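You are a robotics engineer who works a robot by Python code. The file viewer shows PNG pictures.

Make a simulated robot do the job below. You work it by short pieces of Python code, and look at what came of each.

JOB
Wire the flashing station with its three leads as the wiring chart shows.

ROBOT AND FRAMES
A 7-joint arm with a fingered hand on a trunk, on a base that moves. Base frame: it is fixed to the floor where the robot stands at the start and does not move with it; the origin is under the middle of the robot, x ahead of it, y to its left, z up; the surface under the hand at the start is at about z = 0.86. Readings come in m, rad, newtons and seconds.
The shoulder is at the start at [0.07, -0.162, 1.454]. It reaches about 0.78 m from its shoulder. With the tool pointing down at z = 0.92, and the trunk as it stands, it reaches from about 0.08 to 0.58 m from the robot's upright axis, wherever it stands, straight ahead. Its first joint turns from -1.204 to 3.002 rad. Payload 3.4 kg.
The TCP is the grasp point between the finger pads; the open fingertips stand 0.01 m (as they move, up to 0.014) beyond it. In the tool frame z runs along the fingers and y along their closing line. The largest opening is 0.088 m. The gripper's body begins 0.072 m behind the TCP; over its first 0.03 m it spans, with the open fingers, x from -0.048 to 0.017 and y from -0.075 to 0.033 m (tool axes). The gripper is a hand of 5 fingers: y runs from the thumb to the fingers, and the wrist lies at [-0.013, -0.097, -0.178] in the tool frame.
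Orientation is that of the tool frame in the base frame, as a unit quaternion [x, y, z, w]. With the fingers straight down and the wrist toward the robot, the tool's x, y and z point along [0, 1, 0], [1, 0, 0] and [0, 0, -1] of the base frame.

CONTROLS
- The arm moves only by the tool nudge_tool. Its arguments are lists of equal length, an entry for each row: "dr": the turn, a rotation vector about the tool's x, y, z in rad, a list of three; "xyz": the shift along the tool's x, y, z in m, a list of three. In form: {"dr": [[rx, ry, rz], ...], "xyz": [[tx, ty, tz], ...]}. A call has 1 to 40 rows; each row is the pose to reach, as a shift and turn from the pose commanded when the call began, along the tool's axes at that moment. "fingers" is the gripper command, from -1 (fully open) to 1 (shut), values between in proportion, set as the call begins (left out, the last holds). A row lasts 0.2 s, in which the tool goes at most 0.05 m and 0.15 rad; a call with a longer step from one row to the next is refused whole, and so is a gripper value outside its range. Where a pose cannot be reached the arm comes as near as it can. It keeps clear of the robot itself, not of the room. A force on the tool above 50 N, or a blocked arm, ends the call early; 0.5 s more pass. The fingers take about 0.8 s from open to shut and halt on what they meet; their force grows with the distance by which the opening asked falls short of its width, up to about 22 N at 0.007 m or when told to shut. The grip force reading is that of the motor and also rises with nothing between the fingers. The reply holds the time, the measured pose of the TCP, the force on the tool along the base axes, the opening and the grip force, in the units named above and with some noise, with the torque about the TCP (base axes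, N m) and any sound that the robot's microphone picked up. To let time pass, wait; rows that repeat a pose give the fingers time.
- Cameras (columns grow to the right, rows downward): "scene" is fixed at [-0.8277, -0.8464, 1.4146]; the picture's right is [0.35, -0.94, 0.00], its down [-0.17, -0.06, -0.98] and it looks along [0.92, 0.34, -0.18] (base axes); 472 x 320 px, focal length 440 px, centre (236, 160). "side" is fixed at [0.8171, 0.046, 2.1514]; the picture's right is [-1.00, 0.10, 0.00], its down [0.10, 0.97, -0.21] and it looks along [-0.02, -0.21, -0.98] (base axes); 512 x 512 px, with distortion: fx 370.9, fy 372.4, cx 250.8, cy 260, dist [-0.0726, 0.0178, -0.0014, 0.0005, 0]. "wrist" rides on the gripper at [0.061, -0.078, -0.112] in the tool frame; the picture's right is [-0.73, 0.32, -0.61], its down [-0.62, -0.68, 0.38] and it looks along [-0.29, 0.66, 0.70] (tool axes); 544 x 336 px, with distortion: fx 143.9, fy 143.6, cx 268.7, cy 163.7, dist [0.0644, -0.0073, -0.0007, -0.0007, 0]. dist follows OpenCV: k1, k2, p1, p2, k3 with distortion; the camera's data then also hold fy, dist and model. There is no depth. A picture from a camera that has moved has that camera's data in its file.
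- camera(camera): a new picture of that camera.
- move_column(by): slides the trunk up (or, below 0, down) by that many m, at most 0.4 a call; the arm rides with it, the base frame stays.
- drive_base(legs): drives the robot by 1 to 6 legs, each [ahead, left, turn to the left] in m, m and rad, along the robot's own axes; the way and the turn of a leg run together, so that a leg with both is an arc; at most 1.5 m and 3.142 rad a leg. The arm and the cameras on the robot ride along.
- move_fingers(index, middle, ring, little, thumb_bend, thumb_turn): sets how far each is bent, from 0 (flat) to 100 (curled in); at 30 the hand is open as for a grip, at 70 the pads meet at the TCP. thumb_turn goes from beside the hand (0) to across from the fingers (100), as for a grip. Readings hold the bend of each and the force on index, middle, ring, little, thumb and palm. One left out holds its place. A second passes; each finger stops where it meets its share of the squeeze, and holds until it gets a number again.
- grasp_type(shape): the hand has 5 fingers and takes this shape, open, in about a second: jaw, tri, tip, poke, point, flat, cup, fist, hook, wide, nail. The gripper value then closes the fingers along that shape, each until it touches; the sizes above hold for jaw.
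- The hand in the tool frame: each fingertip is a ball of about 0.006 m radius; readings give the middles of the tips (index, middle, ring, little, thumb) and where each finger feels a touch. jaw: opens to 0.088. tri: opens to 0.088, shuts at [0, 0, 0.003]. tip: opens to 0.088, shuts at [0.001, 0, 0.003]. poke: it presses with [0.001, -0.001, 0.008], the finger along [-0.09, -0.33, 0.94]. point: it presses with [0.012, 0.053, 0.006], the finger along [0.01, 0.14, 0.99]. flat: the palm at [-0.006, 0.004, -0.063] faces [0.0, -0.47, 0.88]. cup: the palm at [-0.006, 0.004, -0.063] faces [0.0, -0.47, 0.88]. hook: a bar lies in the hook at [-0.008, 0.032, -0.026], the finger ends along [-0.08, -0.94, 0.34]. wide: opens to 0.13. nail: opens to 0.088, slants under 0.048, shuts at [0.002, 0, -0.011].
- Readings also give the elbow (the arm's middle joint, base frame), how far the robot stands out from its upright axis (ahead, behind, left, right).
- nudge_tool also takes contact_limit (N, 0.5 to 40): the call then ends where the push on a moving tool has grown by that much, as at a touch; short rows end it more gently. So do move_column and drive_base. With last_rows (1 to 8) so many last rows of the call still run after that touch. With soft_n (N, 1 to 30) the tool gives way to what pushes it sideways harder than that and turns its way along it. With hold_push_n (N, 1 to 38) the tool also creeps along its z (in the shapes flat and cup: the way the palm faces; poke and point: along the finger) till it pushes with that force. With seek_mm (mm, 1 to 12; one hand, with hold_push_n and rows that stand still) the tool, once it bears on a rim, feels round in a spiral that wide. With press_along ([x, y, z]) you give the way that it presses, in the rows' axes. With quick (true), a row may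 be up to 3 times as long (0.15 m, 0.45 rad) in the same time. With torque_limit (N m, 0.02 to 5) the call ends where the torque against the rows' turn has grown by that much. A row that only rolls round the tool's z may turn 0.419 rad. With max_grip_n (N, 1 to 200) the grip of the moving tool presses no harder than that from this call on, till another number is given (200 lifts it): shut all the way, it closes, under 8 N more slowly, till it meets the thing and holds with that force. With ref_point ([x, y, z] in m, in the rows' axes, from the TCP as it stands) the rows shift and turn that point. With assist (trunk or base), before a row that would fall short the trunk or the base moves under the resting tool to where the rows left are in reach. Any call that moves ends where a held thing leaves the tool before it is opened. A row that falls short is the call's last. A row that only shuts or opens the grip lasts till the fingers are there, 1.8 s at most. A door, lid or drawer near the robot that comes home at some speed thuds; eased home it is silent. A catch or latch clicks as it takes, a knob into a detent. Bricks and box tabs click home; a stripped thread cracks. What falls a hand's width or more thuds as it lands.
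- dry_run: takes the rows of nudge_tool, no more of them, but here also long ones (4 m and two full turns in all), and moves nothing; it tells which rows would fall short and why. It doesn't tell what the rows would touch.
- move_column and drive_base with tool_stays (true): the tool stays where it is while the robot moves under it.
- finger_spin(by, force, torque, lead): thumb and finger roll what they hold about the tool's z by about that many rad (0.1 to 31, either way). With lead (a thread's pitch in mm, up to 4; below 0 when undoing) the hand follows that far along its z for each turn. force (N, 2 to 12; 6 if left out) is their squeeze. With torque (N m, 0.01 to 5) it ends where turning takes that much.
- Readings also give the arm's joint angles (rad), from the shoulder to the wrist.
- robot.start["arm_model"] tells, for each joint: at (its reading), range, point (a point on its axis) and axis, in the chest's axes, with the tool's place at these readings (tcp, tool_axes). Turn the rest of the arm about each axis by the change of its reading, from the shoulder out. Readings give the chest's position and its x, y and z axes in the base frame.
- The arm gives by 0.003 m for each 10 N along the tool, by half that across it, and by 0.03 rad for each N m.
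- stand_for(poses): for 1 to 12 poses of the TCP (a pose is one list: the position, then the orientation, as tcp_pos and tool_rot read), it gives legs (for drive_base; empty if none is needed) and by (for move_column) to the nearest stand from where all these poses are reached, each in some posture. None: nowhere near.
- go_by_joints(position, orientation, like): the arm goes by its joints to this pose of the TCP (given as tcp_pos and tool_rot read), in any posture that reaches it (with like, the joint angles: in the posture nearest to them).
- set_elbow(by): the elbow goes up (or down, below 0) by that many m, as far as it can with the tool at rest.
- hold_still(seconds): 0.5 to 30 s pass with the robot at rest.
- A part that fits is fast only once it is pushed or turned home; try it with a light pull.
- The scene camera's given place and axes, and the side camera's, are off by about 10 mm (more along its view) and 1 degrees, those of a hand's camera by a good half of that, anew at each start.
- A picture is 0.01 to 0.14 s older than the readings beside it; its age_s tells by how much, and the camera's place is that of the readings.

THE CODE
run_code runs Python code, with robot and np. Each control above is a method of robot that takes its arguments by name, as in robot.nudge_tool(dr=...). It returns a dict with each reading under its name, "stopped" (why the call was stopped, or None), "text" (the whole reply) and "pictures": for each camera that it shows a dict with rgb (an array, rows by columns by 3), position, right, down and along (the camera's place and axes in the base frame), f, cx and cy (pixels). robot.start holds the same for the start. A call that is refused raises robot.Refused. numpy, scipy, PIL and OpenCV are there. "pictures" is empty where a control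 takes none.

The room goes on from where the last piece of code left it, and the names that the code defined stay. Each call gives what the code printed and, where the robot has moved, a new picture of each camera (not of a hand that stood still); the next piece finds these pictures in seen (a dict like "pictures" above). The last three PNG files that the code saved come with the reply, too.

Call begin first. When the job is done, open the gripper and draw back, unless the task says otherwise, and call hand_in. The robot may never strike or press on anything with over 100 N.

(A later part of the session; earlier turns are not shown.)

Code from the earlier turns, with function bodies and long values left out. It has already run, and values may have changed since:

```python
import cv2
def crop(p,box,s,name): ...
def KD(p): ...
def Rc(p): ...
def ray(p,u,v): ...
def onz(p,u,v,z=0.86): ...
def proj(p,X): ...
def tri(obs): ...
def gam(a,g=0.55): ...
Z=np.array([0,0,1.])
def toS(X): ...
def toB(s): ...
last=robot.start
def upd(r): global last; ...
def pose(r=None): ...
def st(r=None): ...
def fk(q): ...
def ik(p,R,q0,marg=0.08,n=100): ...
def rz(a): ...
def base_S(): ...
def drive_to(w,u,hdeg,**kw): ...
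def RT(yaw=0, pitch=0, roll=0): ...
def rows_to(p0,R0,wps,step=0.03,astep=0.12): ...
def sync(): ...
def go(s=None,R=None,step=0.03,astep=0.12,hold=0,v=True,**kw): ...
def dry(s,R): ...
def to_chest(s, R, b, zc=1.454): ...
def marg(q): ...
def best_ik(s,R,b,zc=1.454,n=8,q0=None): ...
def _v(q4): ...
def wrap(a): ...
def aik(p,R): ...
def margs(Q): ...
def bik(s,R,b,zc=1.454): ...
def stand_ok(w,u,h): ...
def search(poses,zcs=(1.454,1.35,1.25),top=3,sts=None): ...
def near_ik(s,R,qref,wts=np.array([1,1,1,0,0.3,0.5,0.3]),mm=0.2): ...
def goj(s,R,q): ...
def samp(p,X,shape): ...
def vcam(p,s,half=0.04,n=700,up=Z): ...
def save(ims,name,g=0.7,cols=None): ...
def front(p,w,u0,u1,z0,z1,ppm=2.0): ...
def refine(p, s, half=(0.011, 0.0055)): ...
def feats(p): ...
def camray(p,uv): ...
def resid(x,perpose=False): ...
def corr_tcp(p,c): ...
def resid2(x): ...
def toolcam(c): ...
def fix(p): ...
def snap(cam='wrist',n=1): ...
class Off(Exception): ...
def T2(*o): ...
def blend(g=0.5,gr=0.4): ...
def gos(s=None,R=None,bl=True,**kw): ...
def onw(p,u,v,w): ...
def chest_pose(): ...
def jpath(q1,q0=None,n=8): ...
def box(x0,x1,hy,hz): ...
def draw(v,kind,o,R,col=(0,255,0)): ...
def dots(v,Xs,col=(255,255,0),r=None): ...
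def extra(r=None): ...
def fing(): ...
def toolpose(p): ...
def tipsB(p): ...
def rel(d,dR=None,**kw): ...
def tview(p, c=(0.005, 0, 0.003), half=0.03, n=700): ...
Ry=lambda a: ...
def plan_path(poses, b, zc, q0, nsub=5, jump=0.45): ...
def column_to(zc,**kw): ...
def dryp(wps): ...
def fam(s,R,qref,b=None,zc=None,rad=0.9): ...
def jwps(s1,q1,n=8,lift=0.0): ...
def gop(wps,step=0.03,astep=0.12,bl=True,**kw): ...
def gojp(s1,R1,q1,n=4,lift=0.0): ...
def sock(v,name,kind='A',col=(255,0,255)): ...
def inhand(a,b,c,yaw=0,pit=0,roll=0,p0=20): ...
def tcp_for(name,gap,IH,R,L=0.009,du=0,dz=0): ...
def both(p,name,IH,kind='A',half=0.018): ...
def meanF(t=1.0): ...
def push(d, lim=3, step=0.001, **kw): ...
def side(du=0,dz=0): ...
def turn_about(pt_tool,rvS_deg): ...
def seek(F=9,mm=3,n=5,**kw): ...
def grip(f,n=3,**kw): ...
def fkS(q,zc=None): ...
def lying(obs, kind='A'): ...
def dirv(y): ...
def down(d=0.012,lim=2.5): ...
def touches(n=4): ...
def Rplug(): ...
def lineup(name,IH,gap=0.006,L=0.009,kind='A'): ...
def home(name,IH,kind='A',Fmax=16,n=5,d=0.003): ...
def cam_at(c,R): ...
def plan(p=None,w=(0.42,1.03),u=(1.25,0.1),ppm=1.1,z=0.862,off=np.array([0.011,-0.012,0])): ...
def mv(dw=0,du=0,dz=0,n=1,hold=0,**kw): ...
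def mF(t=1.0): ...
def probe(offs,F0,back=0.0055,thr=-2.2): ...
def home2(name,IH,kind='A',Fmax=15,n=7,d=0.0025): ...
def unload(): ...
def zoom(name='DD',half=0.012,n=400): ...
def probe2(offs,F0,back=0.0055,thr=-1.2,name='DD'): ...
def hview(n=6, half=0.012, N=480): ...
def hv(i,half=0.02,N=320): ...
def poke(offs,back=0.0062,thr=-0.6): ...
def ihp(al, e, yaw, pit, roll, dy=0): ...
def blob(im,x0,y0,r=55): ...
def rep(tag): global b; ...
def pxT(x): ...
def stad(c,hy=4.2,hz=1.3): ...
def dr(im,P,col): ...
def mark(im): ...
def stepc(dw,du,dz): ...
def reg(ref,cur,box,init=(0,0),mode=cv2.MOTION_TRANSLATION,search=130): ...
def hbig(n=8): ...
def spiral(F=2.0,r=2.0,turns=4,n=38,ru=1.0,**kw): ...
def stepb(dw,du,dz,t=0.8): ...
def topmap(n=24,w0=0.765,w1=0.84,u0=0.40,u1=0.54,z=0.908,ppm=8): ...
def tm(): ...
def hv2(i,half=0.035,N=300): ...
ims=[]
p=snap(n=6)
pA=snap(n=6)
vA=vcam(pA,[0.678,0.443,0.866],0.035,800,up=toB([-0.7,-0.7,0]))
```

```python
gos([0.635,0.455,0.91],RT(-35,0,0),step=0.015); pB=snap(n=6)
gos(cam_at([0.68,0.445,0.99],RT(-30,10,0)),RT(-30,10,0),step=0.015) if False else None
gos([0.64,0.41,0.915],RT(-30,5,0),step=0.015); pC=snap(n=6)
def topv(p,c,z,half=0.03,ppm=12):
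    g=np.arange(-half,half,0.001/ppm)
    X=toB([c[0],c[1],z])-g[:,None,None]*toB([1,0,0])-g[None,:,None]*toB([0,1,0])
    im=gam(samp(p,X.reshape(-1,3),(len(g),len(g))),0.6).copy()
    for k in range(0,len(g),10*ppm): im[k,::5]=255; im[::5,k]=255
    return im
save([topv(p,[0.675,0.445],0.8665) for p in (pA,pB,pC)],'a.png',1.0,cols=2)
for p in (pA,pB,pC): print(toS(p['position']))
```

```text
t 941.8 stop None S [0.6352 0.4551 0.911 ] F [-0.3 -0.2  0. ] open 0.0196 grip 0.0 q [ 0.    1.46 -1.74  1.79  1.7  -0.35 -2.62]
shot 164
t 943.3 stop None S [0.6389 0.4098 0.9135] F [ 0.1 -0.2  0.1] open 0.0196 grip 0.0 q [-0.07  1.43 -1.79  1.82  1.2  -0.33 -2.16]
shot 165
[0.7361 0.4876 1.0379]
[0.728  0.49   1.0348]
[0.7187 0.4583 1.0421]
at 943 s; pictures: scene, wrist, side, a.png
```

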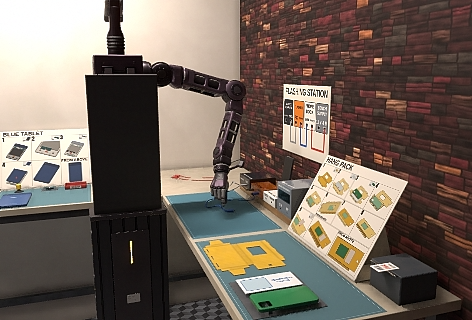

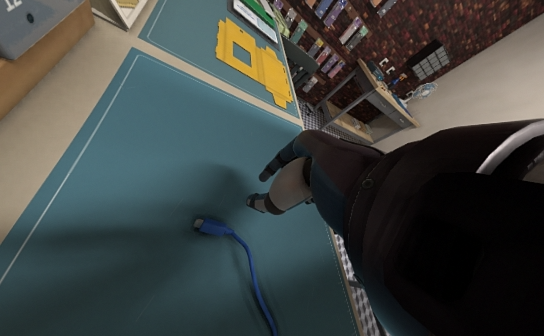

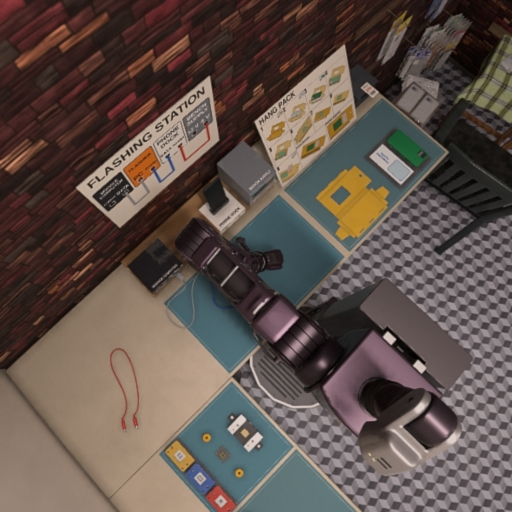

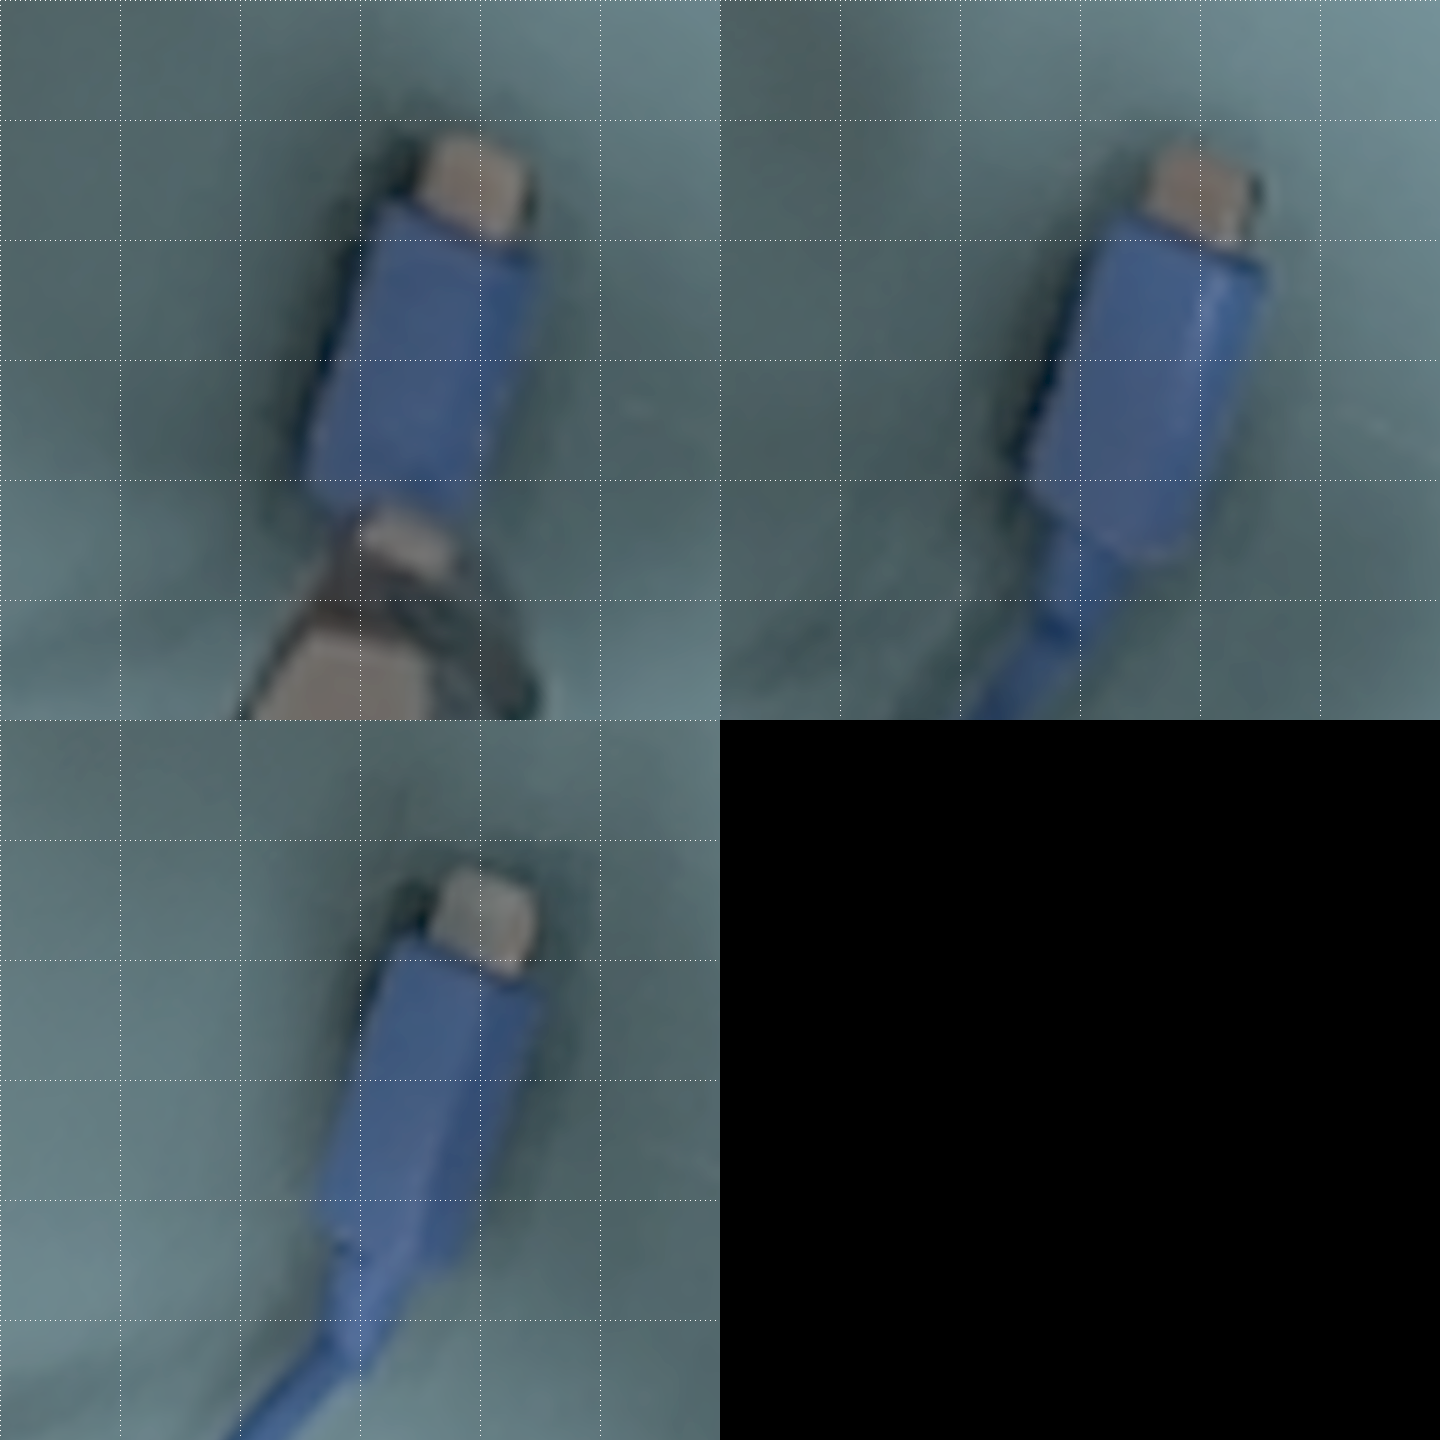

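```python
yawC=-16.7; frontC=np.array([0.685,0.4361]); dC=np.array([np.cos(np.radians(yawC)),np.sin(np.radians(yawC))]); tC=frontC-0.0142*dC
gos([*tC,0.915],RT(yawC,0,0),step=0.015)
r=upd(robot.grasp_type(shape='tri')); grip(0.5,max_grip_n=12); sync()
dryp([([0.75,0.432,0.92],RT(-0.7,0,0)),([0.812,0.432,0.908],RT(-0.7,0,0))])
gos([*tC,0.880],RT(yawC,0,0),step=0.008); p=snap(n=6)
o,R=toolpose(p); v=vcam(p,[*tC,0.866],0.03,800,up=toB([dC[1],-dC[0],0])); dots(v,tipsB(p),r=0.006); dots(v,[toB([*toS(x)[:2],0.8665]) for x in tipsB(p)],col=(255,0,0),r=0.006)
save([v['rgb']],'a.png',0.6); print(toS(o))
```

```text
t 944.4 stop None S [0.6698 0.4414 0.9149] F [ 0.6 -0.7 -0.1] open 0.0196 grip 0.0 q [ 0.02  1.47 -1.78  1.78  1.35 -0.44 -2.56]
t 947.6 stop None S [0.6698 0.4414 0.9147] F [-0.4  0.5  0.7] open 0.0216 grip 0.1 q [ 0.02  1.47 -1.78  1.78  1.35 -0.44 -2.56]
tips [[0.0071, 0.0157, 0.0033], [-0.0062, 0.0172, 0.0031], [-0.0002, -0.0171, 0.0025]] ff [0.1, 0.0, 0.0, 0.1, 0.0, 0.0] bend [61.0, 60.0, 95.0, 96.0, 61.0, 100.0] {} []
would fall short: row 3, 4 (row 3: joint 7 at its end (1 is at the shoulder); short by 0.017 m and 0.0 rad; another posture of the arm reaches the last pose; with assist the robot looks for a place from which the rows are in reach)
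t 949.0 stop None S [0.6723 0.4385 0.8802] F [ 0.7 -0.3 -0.5] open 0.0216 grip 0.1 q [ 0.    1.36 -1.77  1.63  1.46 -0.43 -2.66]
shot 166
[0.673  0.4381 0.8805]
at 949 s; pictures: scene, wrist, side, a.png
```

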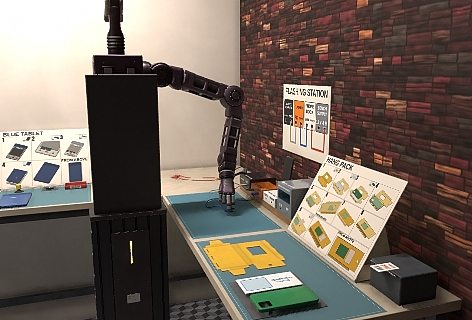

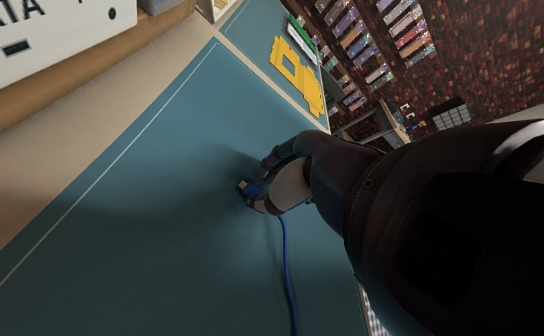

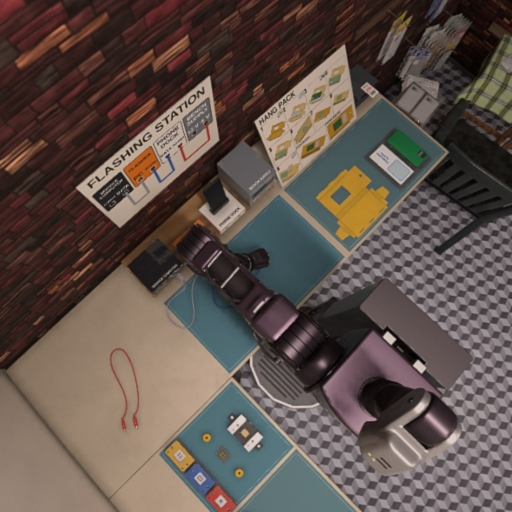

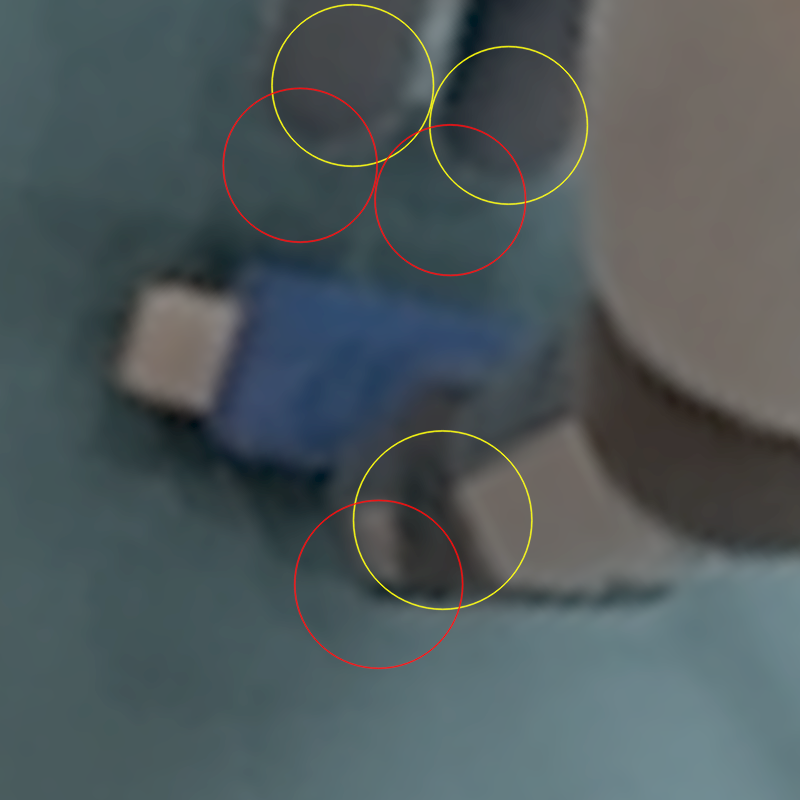

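```python
def handmap(p,zS,half=0.028,ppm=14,g_=0.6):
    o,R=toolpose(p); g=np.arange(-half,half,0.001/ppm)
    ex=R[:,0].copy(); ex[2]=0; ex/=np.linalg.norm(ex); ey=np.cross(ex,Z)
    c=o.copy(); c[2]=zS
    X=c-g[:,None,None]*ex+g[None,:,None]*ey
    im=gam(samp(p,X.reshape(-1,3),(len(g),len(g))),g_).copy(); n=len(g)//2
    for k in range(-2,3): im[n+k*10*ppm,::5]=255; im[::5,n+k*10*ppm]=255
    for t in tipsB(p): cv2.circle(im,(int(n+(t-c)@ey*1000*ppm),int(n-(t-c)@ex*1000*ppm)),6*ppm,(255,0,0),1,cv2.LINE_AA)
    return im
save([handmap(p,0.8665),handmap(p,0.8635)],'a.png',1.0,cols=2); print([toS(R[:,i]).round(3) for i in range(3)], toS(p['position']))
```

```text
[array([ 0.958, -0.286, -0.003]), array([-0.286, -0.958,  0.003]), array([-0.004, -0.002, -1.   ])] [0.7496 0.5019 1.0037]
at 949 s; pictures: a.png
```

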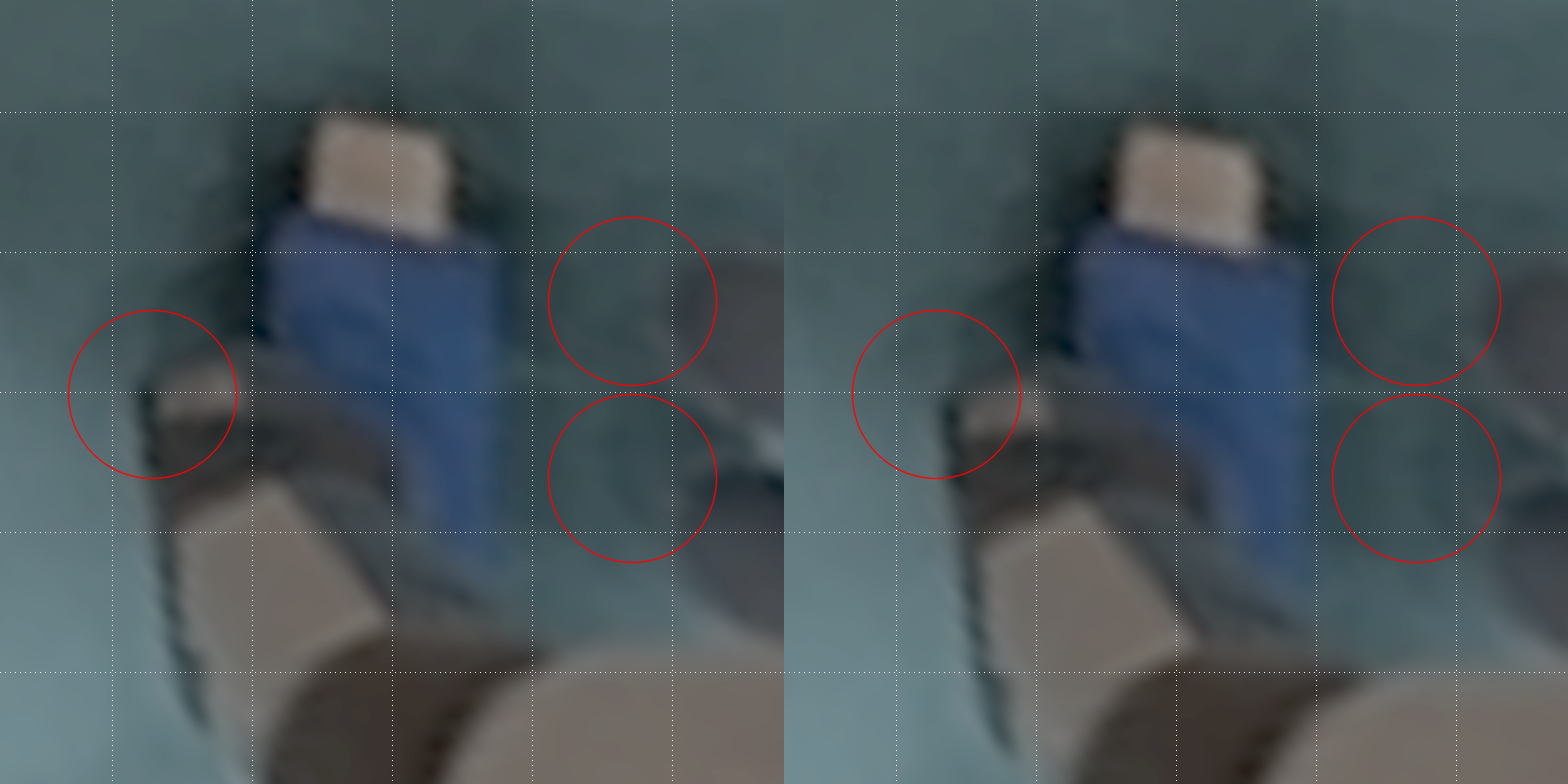

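```python
lft=np.array([-dC[1],dC[0]]); tC=frontC-0.015*dC
gos([*tC,0.890],RT(yawC,0,0),step=0.008)
gos([*(tC+0.0135*lft),0.887],RT(yawC,0,0),step=0.008); F0=mF(1.0)
down(0.014,lim=2.0); print((mF(0.8)-F0).round(1)); fing()
p1=snap(n=4)
mv(0,0,0.012,n=3); gos([*tC,0.884],RT(yawC,0,0),step=0.008); p=snap(n=6)
save([handmap(p1,0.8665),handmap(p,0.8665)],'a.png',1.0,cols=2)
```

```text
t 949.8 stop None S [0.6706 0.4396 0.8891] F [ 0.3 -0.3  0.6] open 0.0216 grip 0.0 q [ 0.01  1.39 -1.77  1.68  1.4  -0.44 -2.6 ]
t 950.7 stop None S [0.6745 0.4541 0.886 ] F [ 0.5 -0.7  0.2] open 0.0216 grip 0.1 q [ 0.03  1.39 -1.75  1.66  1.46 -0.48 -2.65]
t 953.8 stop stopped in row 8: the force on the tool changed by as much as was asked; the commanded pose now lies on the row's line, as far along as the tool got S [0.6751 0.4516 0.8801] F [0.3 0.2 0.3] open 0.0223 grip 0.1 q [ 0.03  1.37 -1.75  1.63  1.48 -0.47 -2.67]
[-0.  -0.3  0.2]
tips [[0.0065, 0.0172, 0.0029], [-0.0062, 0.0172, 0.0031], [-0.0006, -0.0186, 0.0021]] ff [0.3, 0.4, 0.0, 0.0, 0.0, 0.0] bend [60.0, 60.0, 95.0, 96.0, 60.0, 100.0] {} []
shot 167
t 956.9 stop None S [0.6722 0.4399 0.8844] F [0.1 0.6 1. ] open 0.0222 grip 0.0 q [ 0.    1.38 -1.76  1.65  1.43 -0.43 -2.63]
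shot 168
at 957 s; pictures: scene, wrist, side, a.png
```

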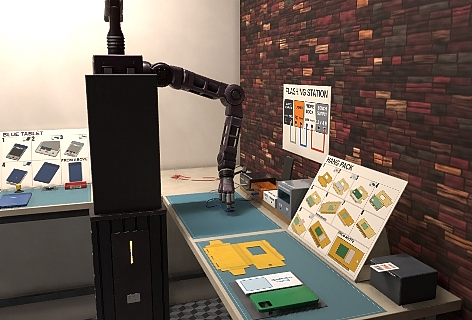

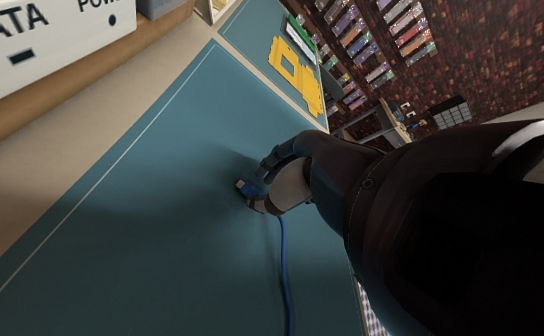

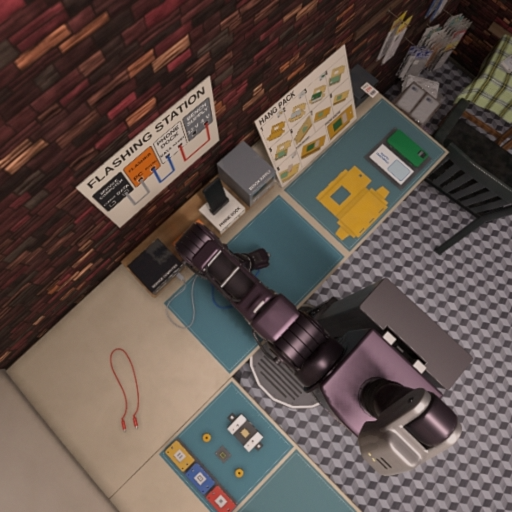

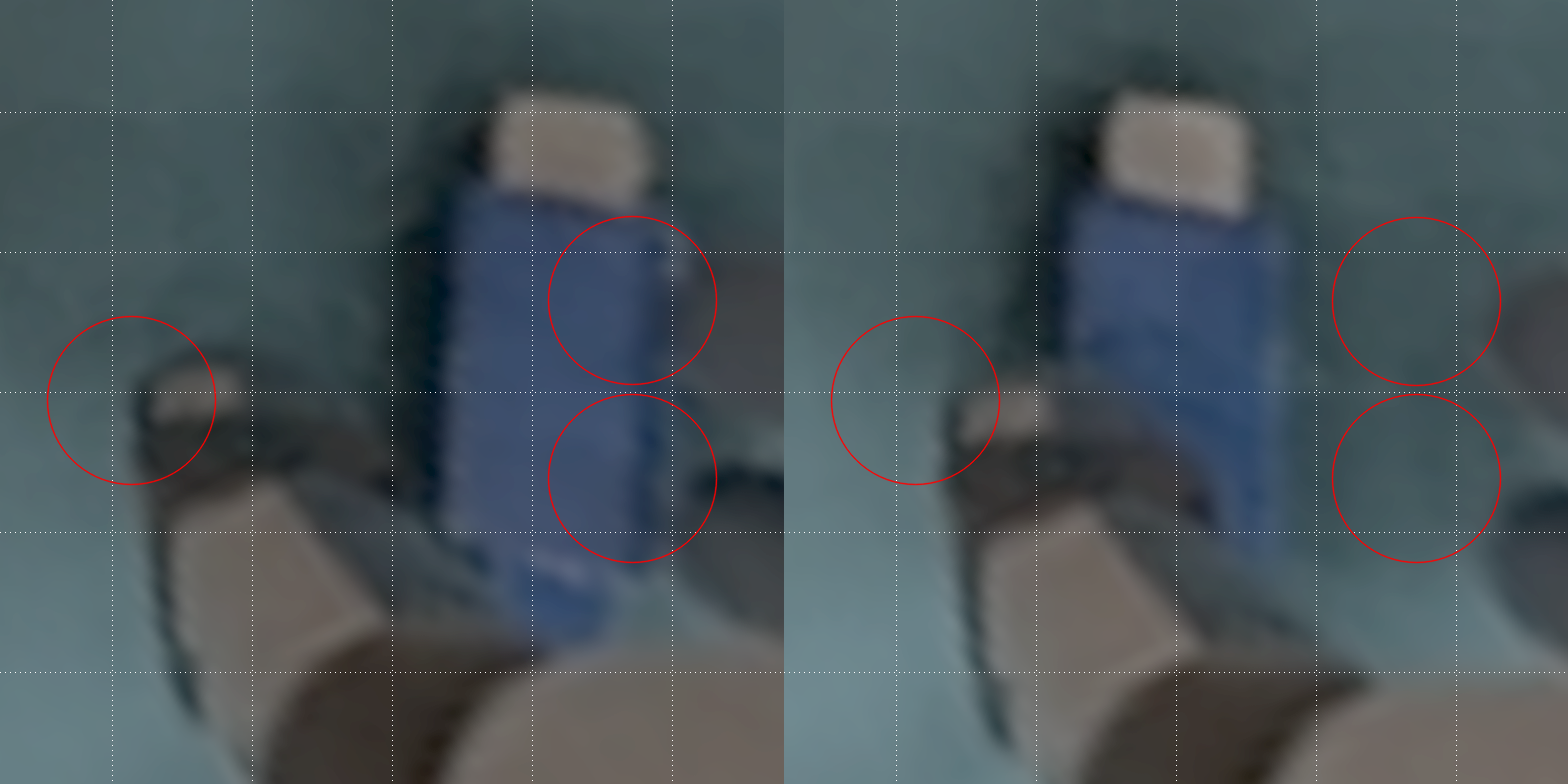

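```python
gos([*tC,0.890],RT(yawC,0,0),step=0.008)
gos([*(tC+0.016*lft),0.886],RT(yawC,0,0),step=0.008); F0=mF(1.0)
down(0.010,lim=1.5); print((mF(0.8)-F0).round(1)); fing()
n=10; xyz=[[0,0.005*(i+1)/n,0] for i in range(n)]+[[0,0.005,0]]*4
r=upd(robot.nudge_tool(dr=[[0,0,0]]*len(xyz),xyz=xyz,hold_push_n=3)); sync(); st(); fing()
p1=snap(n=4)
mv(0,0,0.012,n=3); gos([*tC,0.886],RT(yawC,0,0),step=0.008); p=snap(n=6)
save([handmap(p1,0.8665),handmap(p,0.8665)],'a.png',1.0,cols=2)
```

```text
t 957.4 stop None S [0.6714 0.4394 0.8897] F [ 0.2  0.5 -0.5] open 0.0222 grip 0.1 q [ 0.    1.39 -1.76  1.68  1.41 -0.43 -2.61]
t 958.4 stop None S [0.6756 0.4551 0.8865] F [ 0.   0.4 -0.3] open 0.0222 grip 0.1 q [ 0.03  1.4  -1.74  1.66  1.46 -0.48 -2.66]
t 960.9 stop stopped in row 5: the force on the tool changed by as much as was asked; the commanded pose now lies on the row's line, as far along as the tool got S [0.6762 0.4552 0.8814] F [-0.2  0.1  0.8] open 0.0222 grip 0.0 q [ 0.03  1.38 -1.74  1.64  1.48 -0.48 -2.67]
[-0.3  0.  -0.1]
tips [[0.0065, 0.0172, 0.0029], [-0.0062, 0.0172, 0.0031], [-0.0006, -0.0186, 0.0021]] ff [0.0, 0.1, 0.1, 0.0, 0.0, 0.1] bend [60.0, 60.0, 95.0, 96.0, 60.0, 100.0] {} []
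t 965.0 stop None S [0.6743 0.4512 0.8764] F [-0.4 -1.5  0.9] open 0.0217 grip 0.1 q [ 0.02  1.36 -1.74  1.62  1.47 -0.46 -2.66]
tips [[0.0065, 0.0172, 0.0029], [-0.0062, 0.0172, 0.0031], [-0.0006, -0.0186, 0.0021]] ff [0.6, 0.2, 0.0, 0.0, 0.0, 0.0] bend [60.0, 60.0, 95.0, 96.0, 60.0, 100.0] {'touch': [[0.0071, 0.012, 0.0059], None, None, None, None]} []
shot 169
t 966.7 stop None S [0.6704 0.4403 0.8847] F [-0.7 -0.5  0.8] open 0.0219 grip 0.0 q [-0.01  1.38 -1.75  1.66  1.41 -0.44 -2.6 ]
shot 170
at 967 s; pictures: scene, wrist, side, a.png
```

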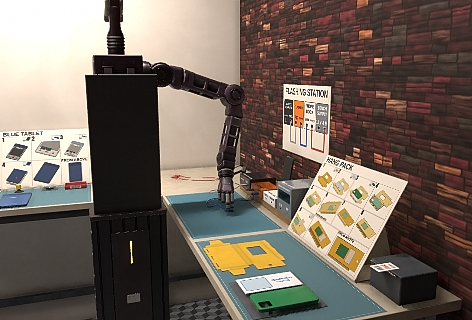

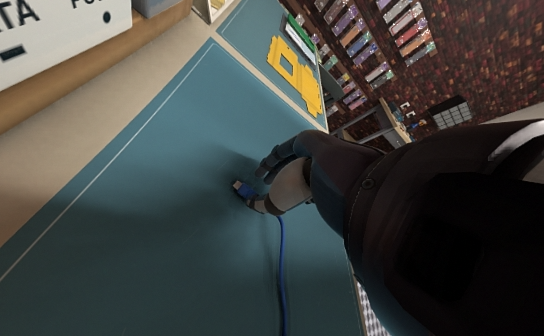

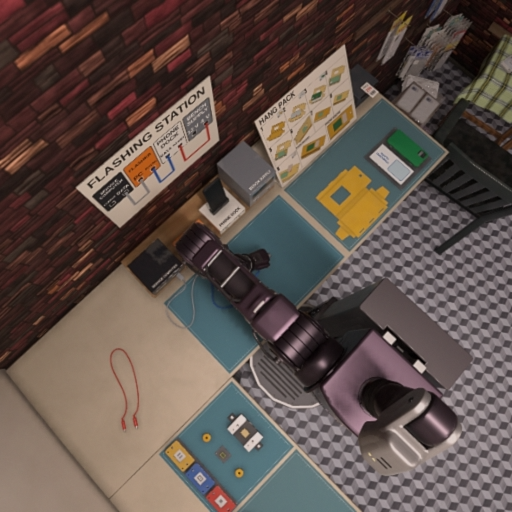

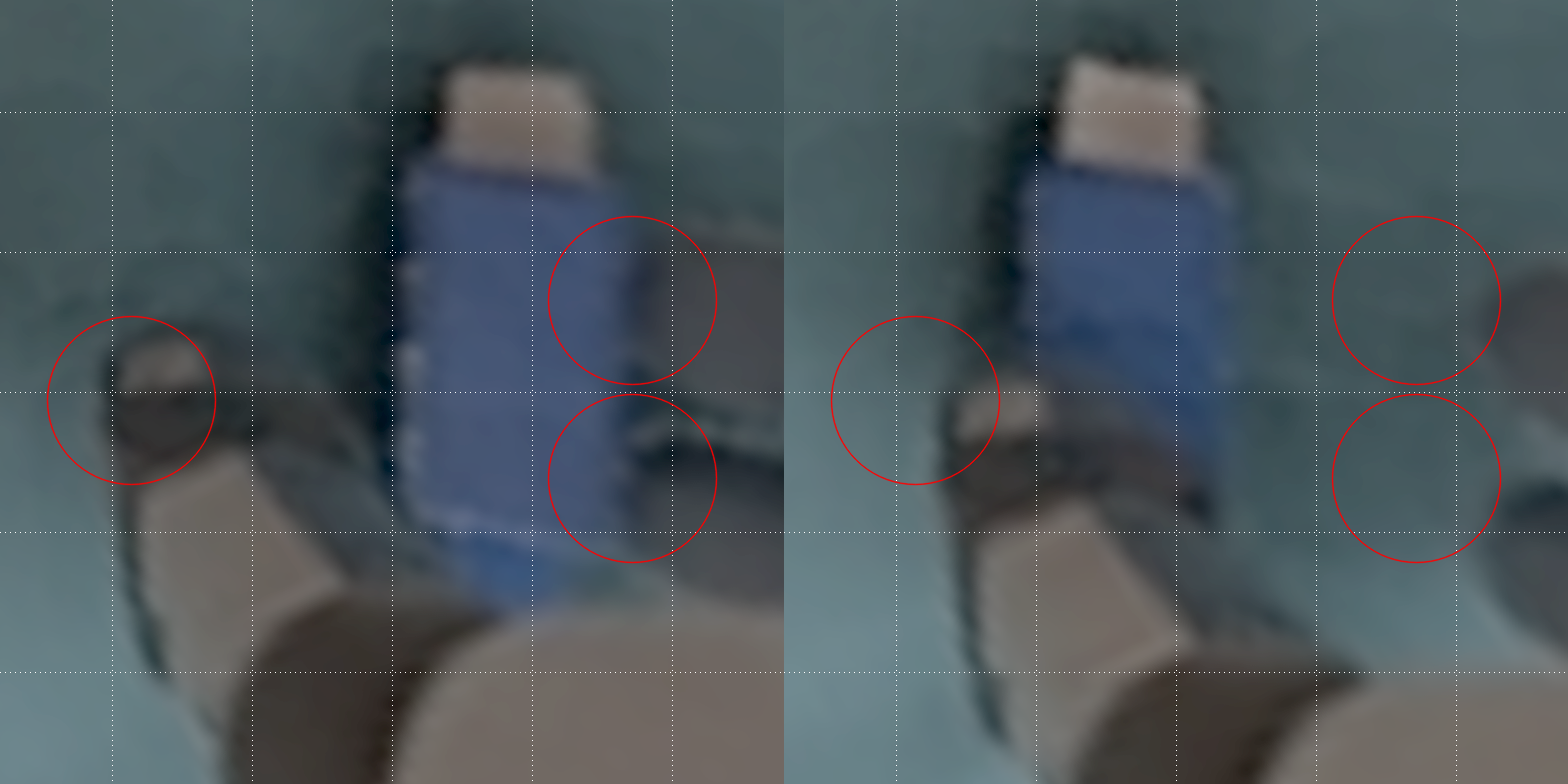

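```python
gos([*tC,0.890],RT(yawC,0,0),step=0.008)
gos([*(tC+0.0205*lft+0.002*dC),0.885],RT(yawC,0,0),step=0.008); F0=mF(1.0); ims=[]
for k in range(9):
    mv(0,0,-0.0015,n=2); F=mF(0.6)-F0; print(toS(last['tcp_pos']),F.round(1),last['finger forces'][:2],last.get('touch'))
    if F[2]>0.8 or k==8: ims.append(handmap(snap(n=3),0.8665,ppm=9))
    if F[2]>5: break
save(ims,'a.png',1.0,cols=3)
```

```text
t 967.4 stop None S [0.6696 0.4406 0.8895] F [-1.3 -0.1 -0.1] open 0.0219 grip 0.1 q [-0.01  1.39 -1.75  1.69  1.36 -0.44 -2.56]
t 968.4 stop None S [0.678  0.4589 0.8863] F [-0.8 -0.1  0.4] open 0.0219 grip 0.1 q [ 0.02  1.4  -1.72  1.66  1.48 -0.49 -2.68]
[0.6784 0.4593 0.884 ] [-0.2  0.2  0.1] [0.1, 0.0] None
[0.6779 0.4585 0.8824] [0.2 0.1 0.2] [0.0, 0.1] None
[0.6784 0.4583 0.8812] [-0.1 -0.1 -0.1] [0.1, 0.1] None
[0.6772 0.4581 0.8786] [-0.1 -0.2 -0. ] [0.0, 0.0] None
[0.6774 0.4573 0.8779] [ 0.1 -0.4  0.5] [0.3, 0.1] [[0.0108, 0.017, 0.01], None, None, None, None]
[0.6797 0.4597 0.8788] [ 0.1 -0.2  1.6] [1.2, 0.4] [[0.0088, 0.0171, 0.0096], [-0.0105, 0.0147, 0.0096], None, None, None]
shot 171
[0.6782 0.4589 0.8775] [-0.1 -0.2  6.3] [6.3, 0.4] [[0.0079, 0.0168, 0.0099], [-0.0111, 0.015, 0.0102], None, None, None]
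shot 172
at 979 s; pictures: scene, wrist, side, a.png
```

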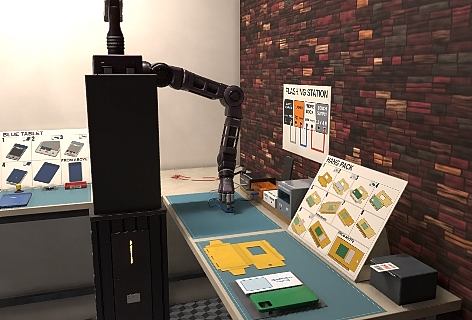

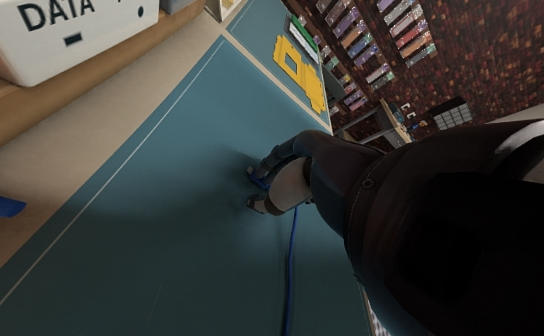

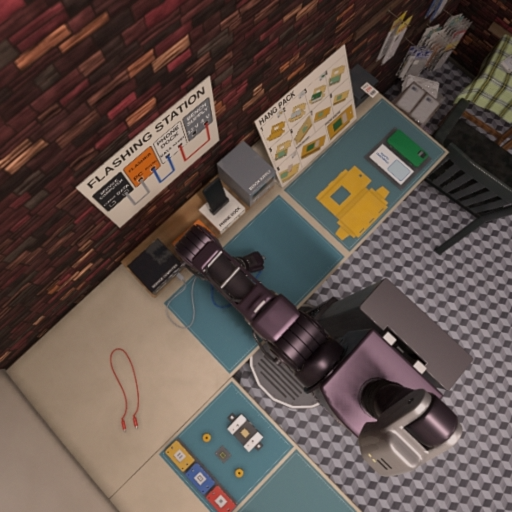

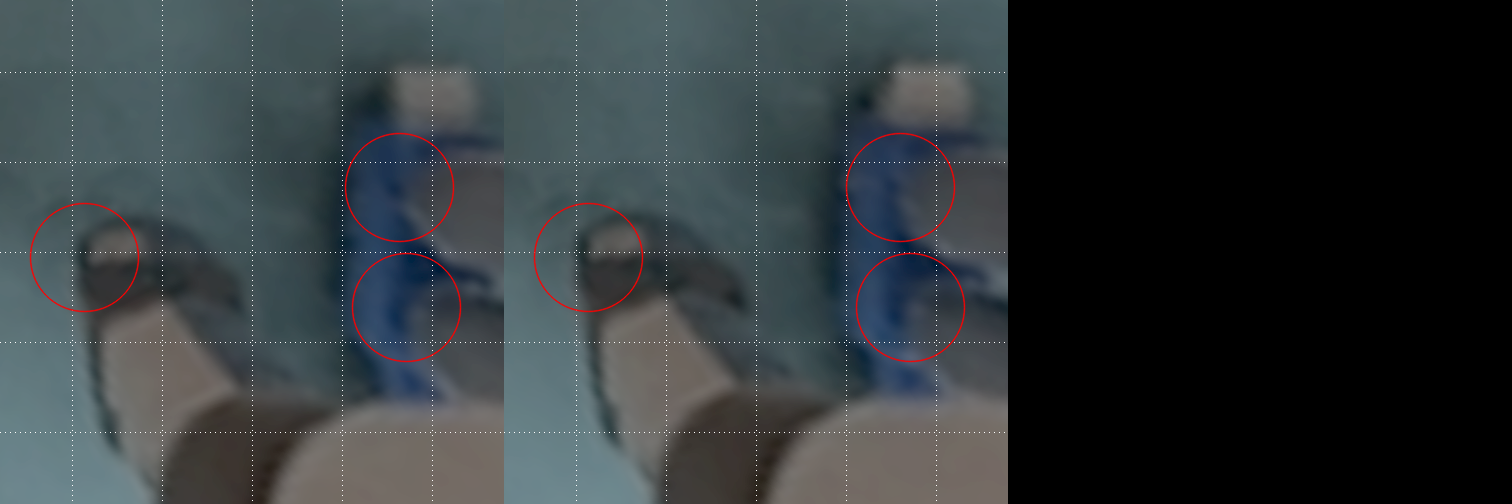

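```python
mv(0,0,0.012,n=4); gos([*(tC+0.002*lft+0.001*dC),0.888],RT(yawC,0,0),step=0.008); p=snap(n=6); mF(3.0); p2=snap(n=6)
save([handmap(p,0.8685),handmap(p2,0.8685)],'a.png',1.0,cols=2)
from PIL import Image
Image.fromarray(gam(p2['rgb'],0.6)).resize((1088,672)).save('b.png')
```

```text
t 981.1 stop None S [0.6717 0.441  0.8885] F [-0.1  1.3 -0.1] open 0.022 grip 0.0 q [-0.01  1.39 -1.74  1.67  1.4  -0.44 -2.61]
shot 173
shot 174
at 984 s; pictures: scene, wrist, side, a.png, b.png
```

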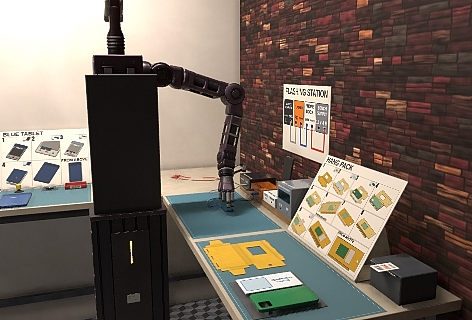

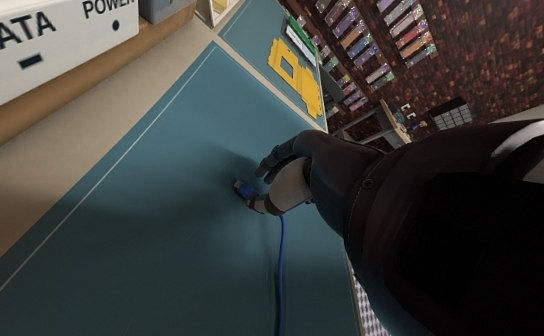

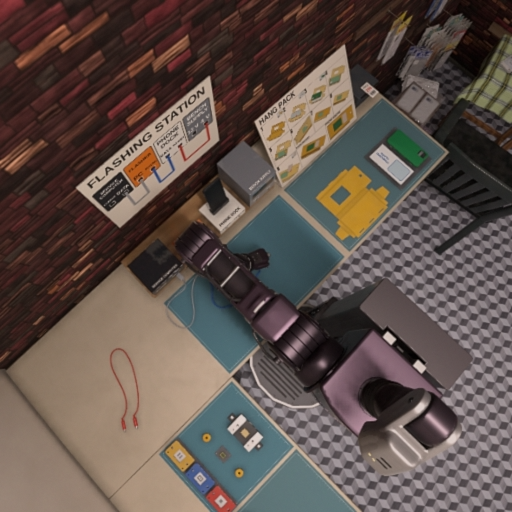

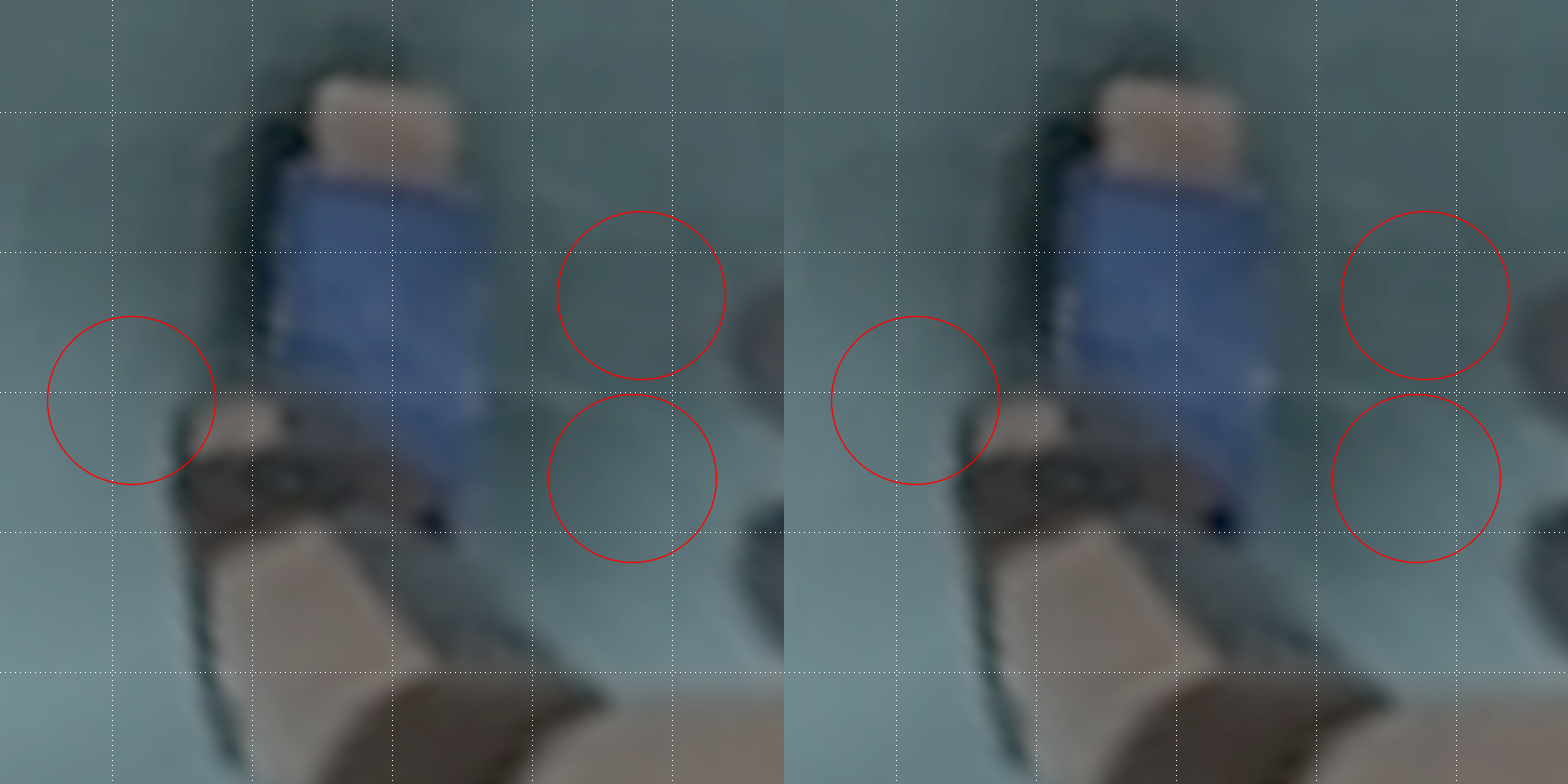

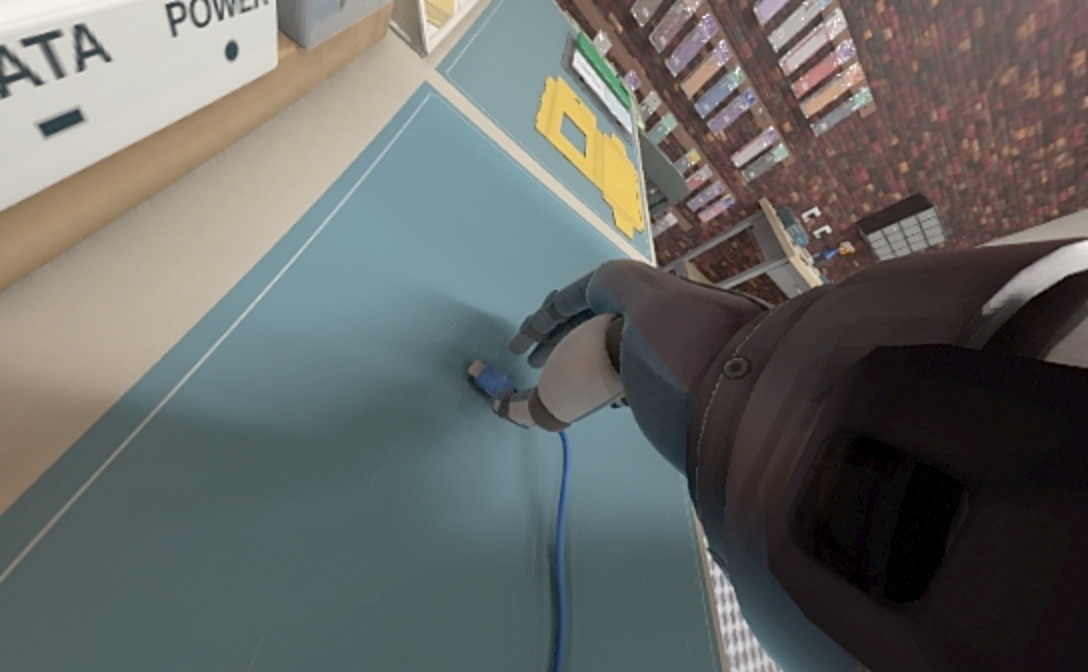

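```python
o,R=toolpose(p2); yawC=-19; dC=np.array([np.cos(np.radians(yawC)),np.sin(np.radians(yawC))]); lft=np.array([-dC[1],dC[0]])
tC=toS(o)[:2]+0.0009*dC+0.0012*lft
gos([*tC,0.877],RT(yawC,0,0),step=0.005); F0=mF(1.0)
down(0.008,lim=2.5); print((mF(0.6)-F0).round(1)); fing()
ims=[handmap(snap(n=3),0.8685,ppm=10)]
r=upd(robot.nudge_tool(dr=[[0,0,0]]*6,xyz=[[0,0,0]]*6,hold_push_n=4)); st(); fing()
r=upd(robot.nudge_tool(dr=[[0,0,0]]*8,xyz=[[0,0,0]]*8,hold_push_n=4,fingers=1,max_grip_n=8)); sync(); st(); fing()
ims.append(handmap(snap(n=3),0.8685,ppm=10)); save(ims,'a.png',1.0,cols=2)
```

```text
t 985.4 stop None S [0.6745 0.4425 0.8759] F [-0.4 -0.5  0.1] open 0.022 grip 0.0 q [-0.02  1.36 -1.73  1.6   1.56 -0.42 -2.72]
t 988.4 stop stopped in row 6: the force on the tool changed by as much as was asked; the commanded pose now lies on the row's line, as far along as the tool got S [0.6752 0.4414 0.8711] F [1.6 0.5 0.8] open 0.022 grip 0.0 q [-0.03  1.34 -1.72  1.57  1.57 -0.42 -2.73]
[ 0.1 -0.1  1.2]
tips [[0.007, 0.0172, 0.0028], [-0.0062, 0.0172, 0.0031], [-0.0006, -0.0186, 0.0021]] ff [0.0, 0.0, 0.0, 0.0, 1.0, 0.0] bend [60.0, 60.0, 95.0, 96.0, 60.0, 100.0] {'touch': [None, None, None, None, [0.0034, -0.0198, 0.0102]]} []
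shot 175
t 990.8 stop None S [0.6739 0.4399 0.8689] F [ 0.7 -0.2  4.4] open 0.0238 grip 6.4 q [-0.03  1.34 -1.72  1.57  1.57 -0.42 -2.73]
tips [[0.007, 0.0172, 0.0028], [-0.0062, 0.0172, 0.0031], [0.0, -0.017, 0.0023]] ff [3.5, 0.1, 0.0, 0.0, 0.8, 0.0] bend [60.0, 60.0, 95.0, 96.0, 59.0, 100.0] {'touch': [[0.008, 0.0183, 0.0101], None, None, None, [0.0029, -0.0198, 0.01]]} []
t 993.4 stop None S [0.6736 0.4406 0.8692] F [-0.9 -0.4  4.9] open 0.0154 grip 8.0 q [-0.03  1.33 -1.72  1.57  1.58 -0.42 -2.74]
tips [[0.0075, 0.0145, 0.0032], [-0.0076, 0.0118, 0.0028], [0.0001, -0.0083, 0.0006]] ff [6.5, 2.6, 0.1, 0.0, 5.1, 0.0] bend [64.0, 65.0, 100.0, 100.0, 64.0, 100.0] {'touch': [[0.0077, 0.0129, 0.0067], [-0.0084, 0.0078, 0.0035], None, None, [0.0, -0.0052, 0.0022]]} []
shot 176
at 993 s; pictures: scene, wrist, side, a.png
```

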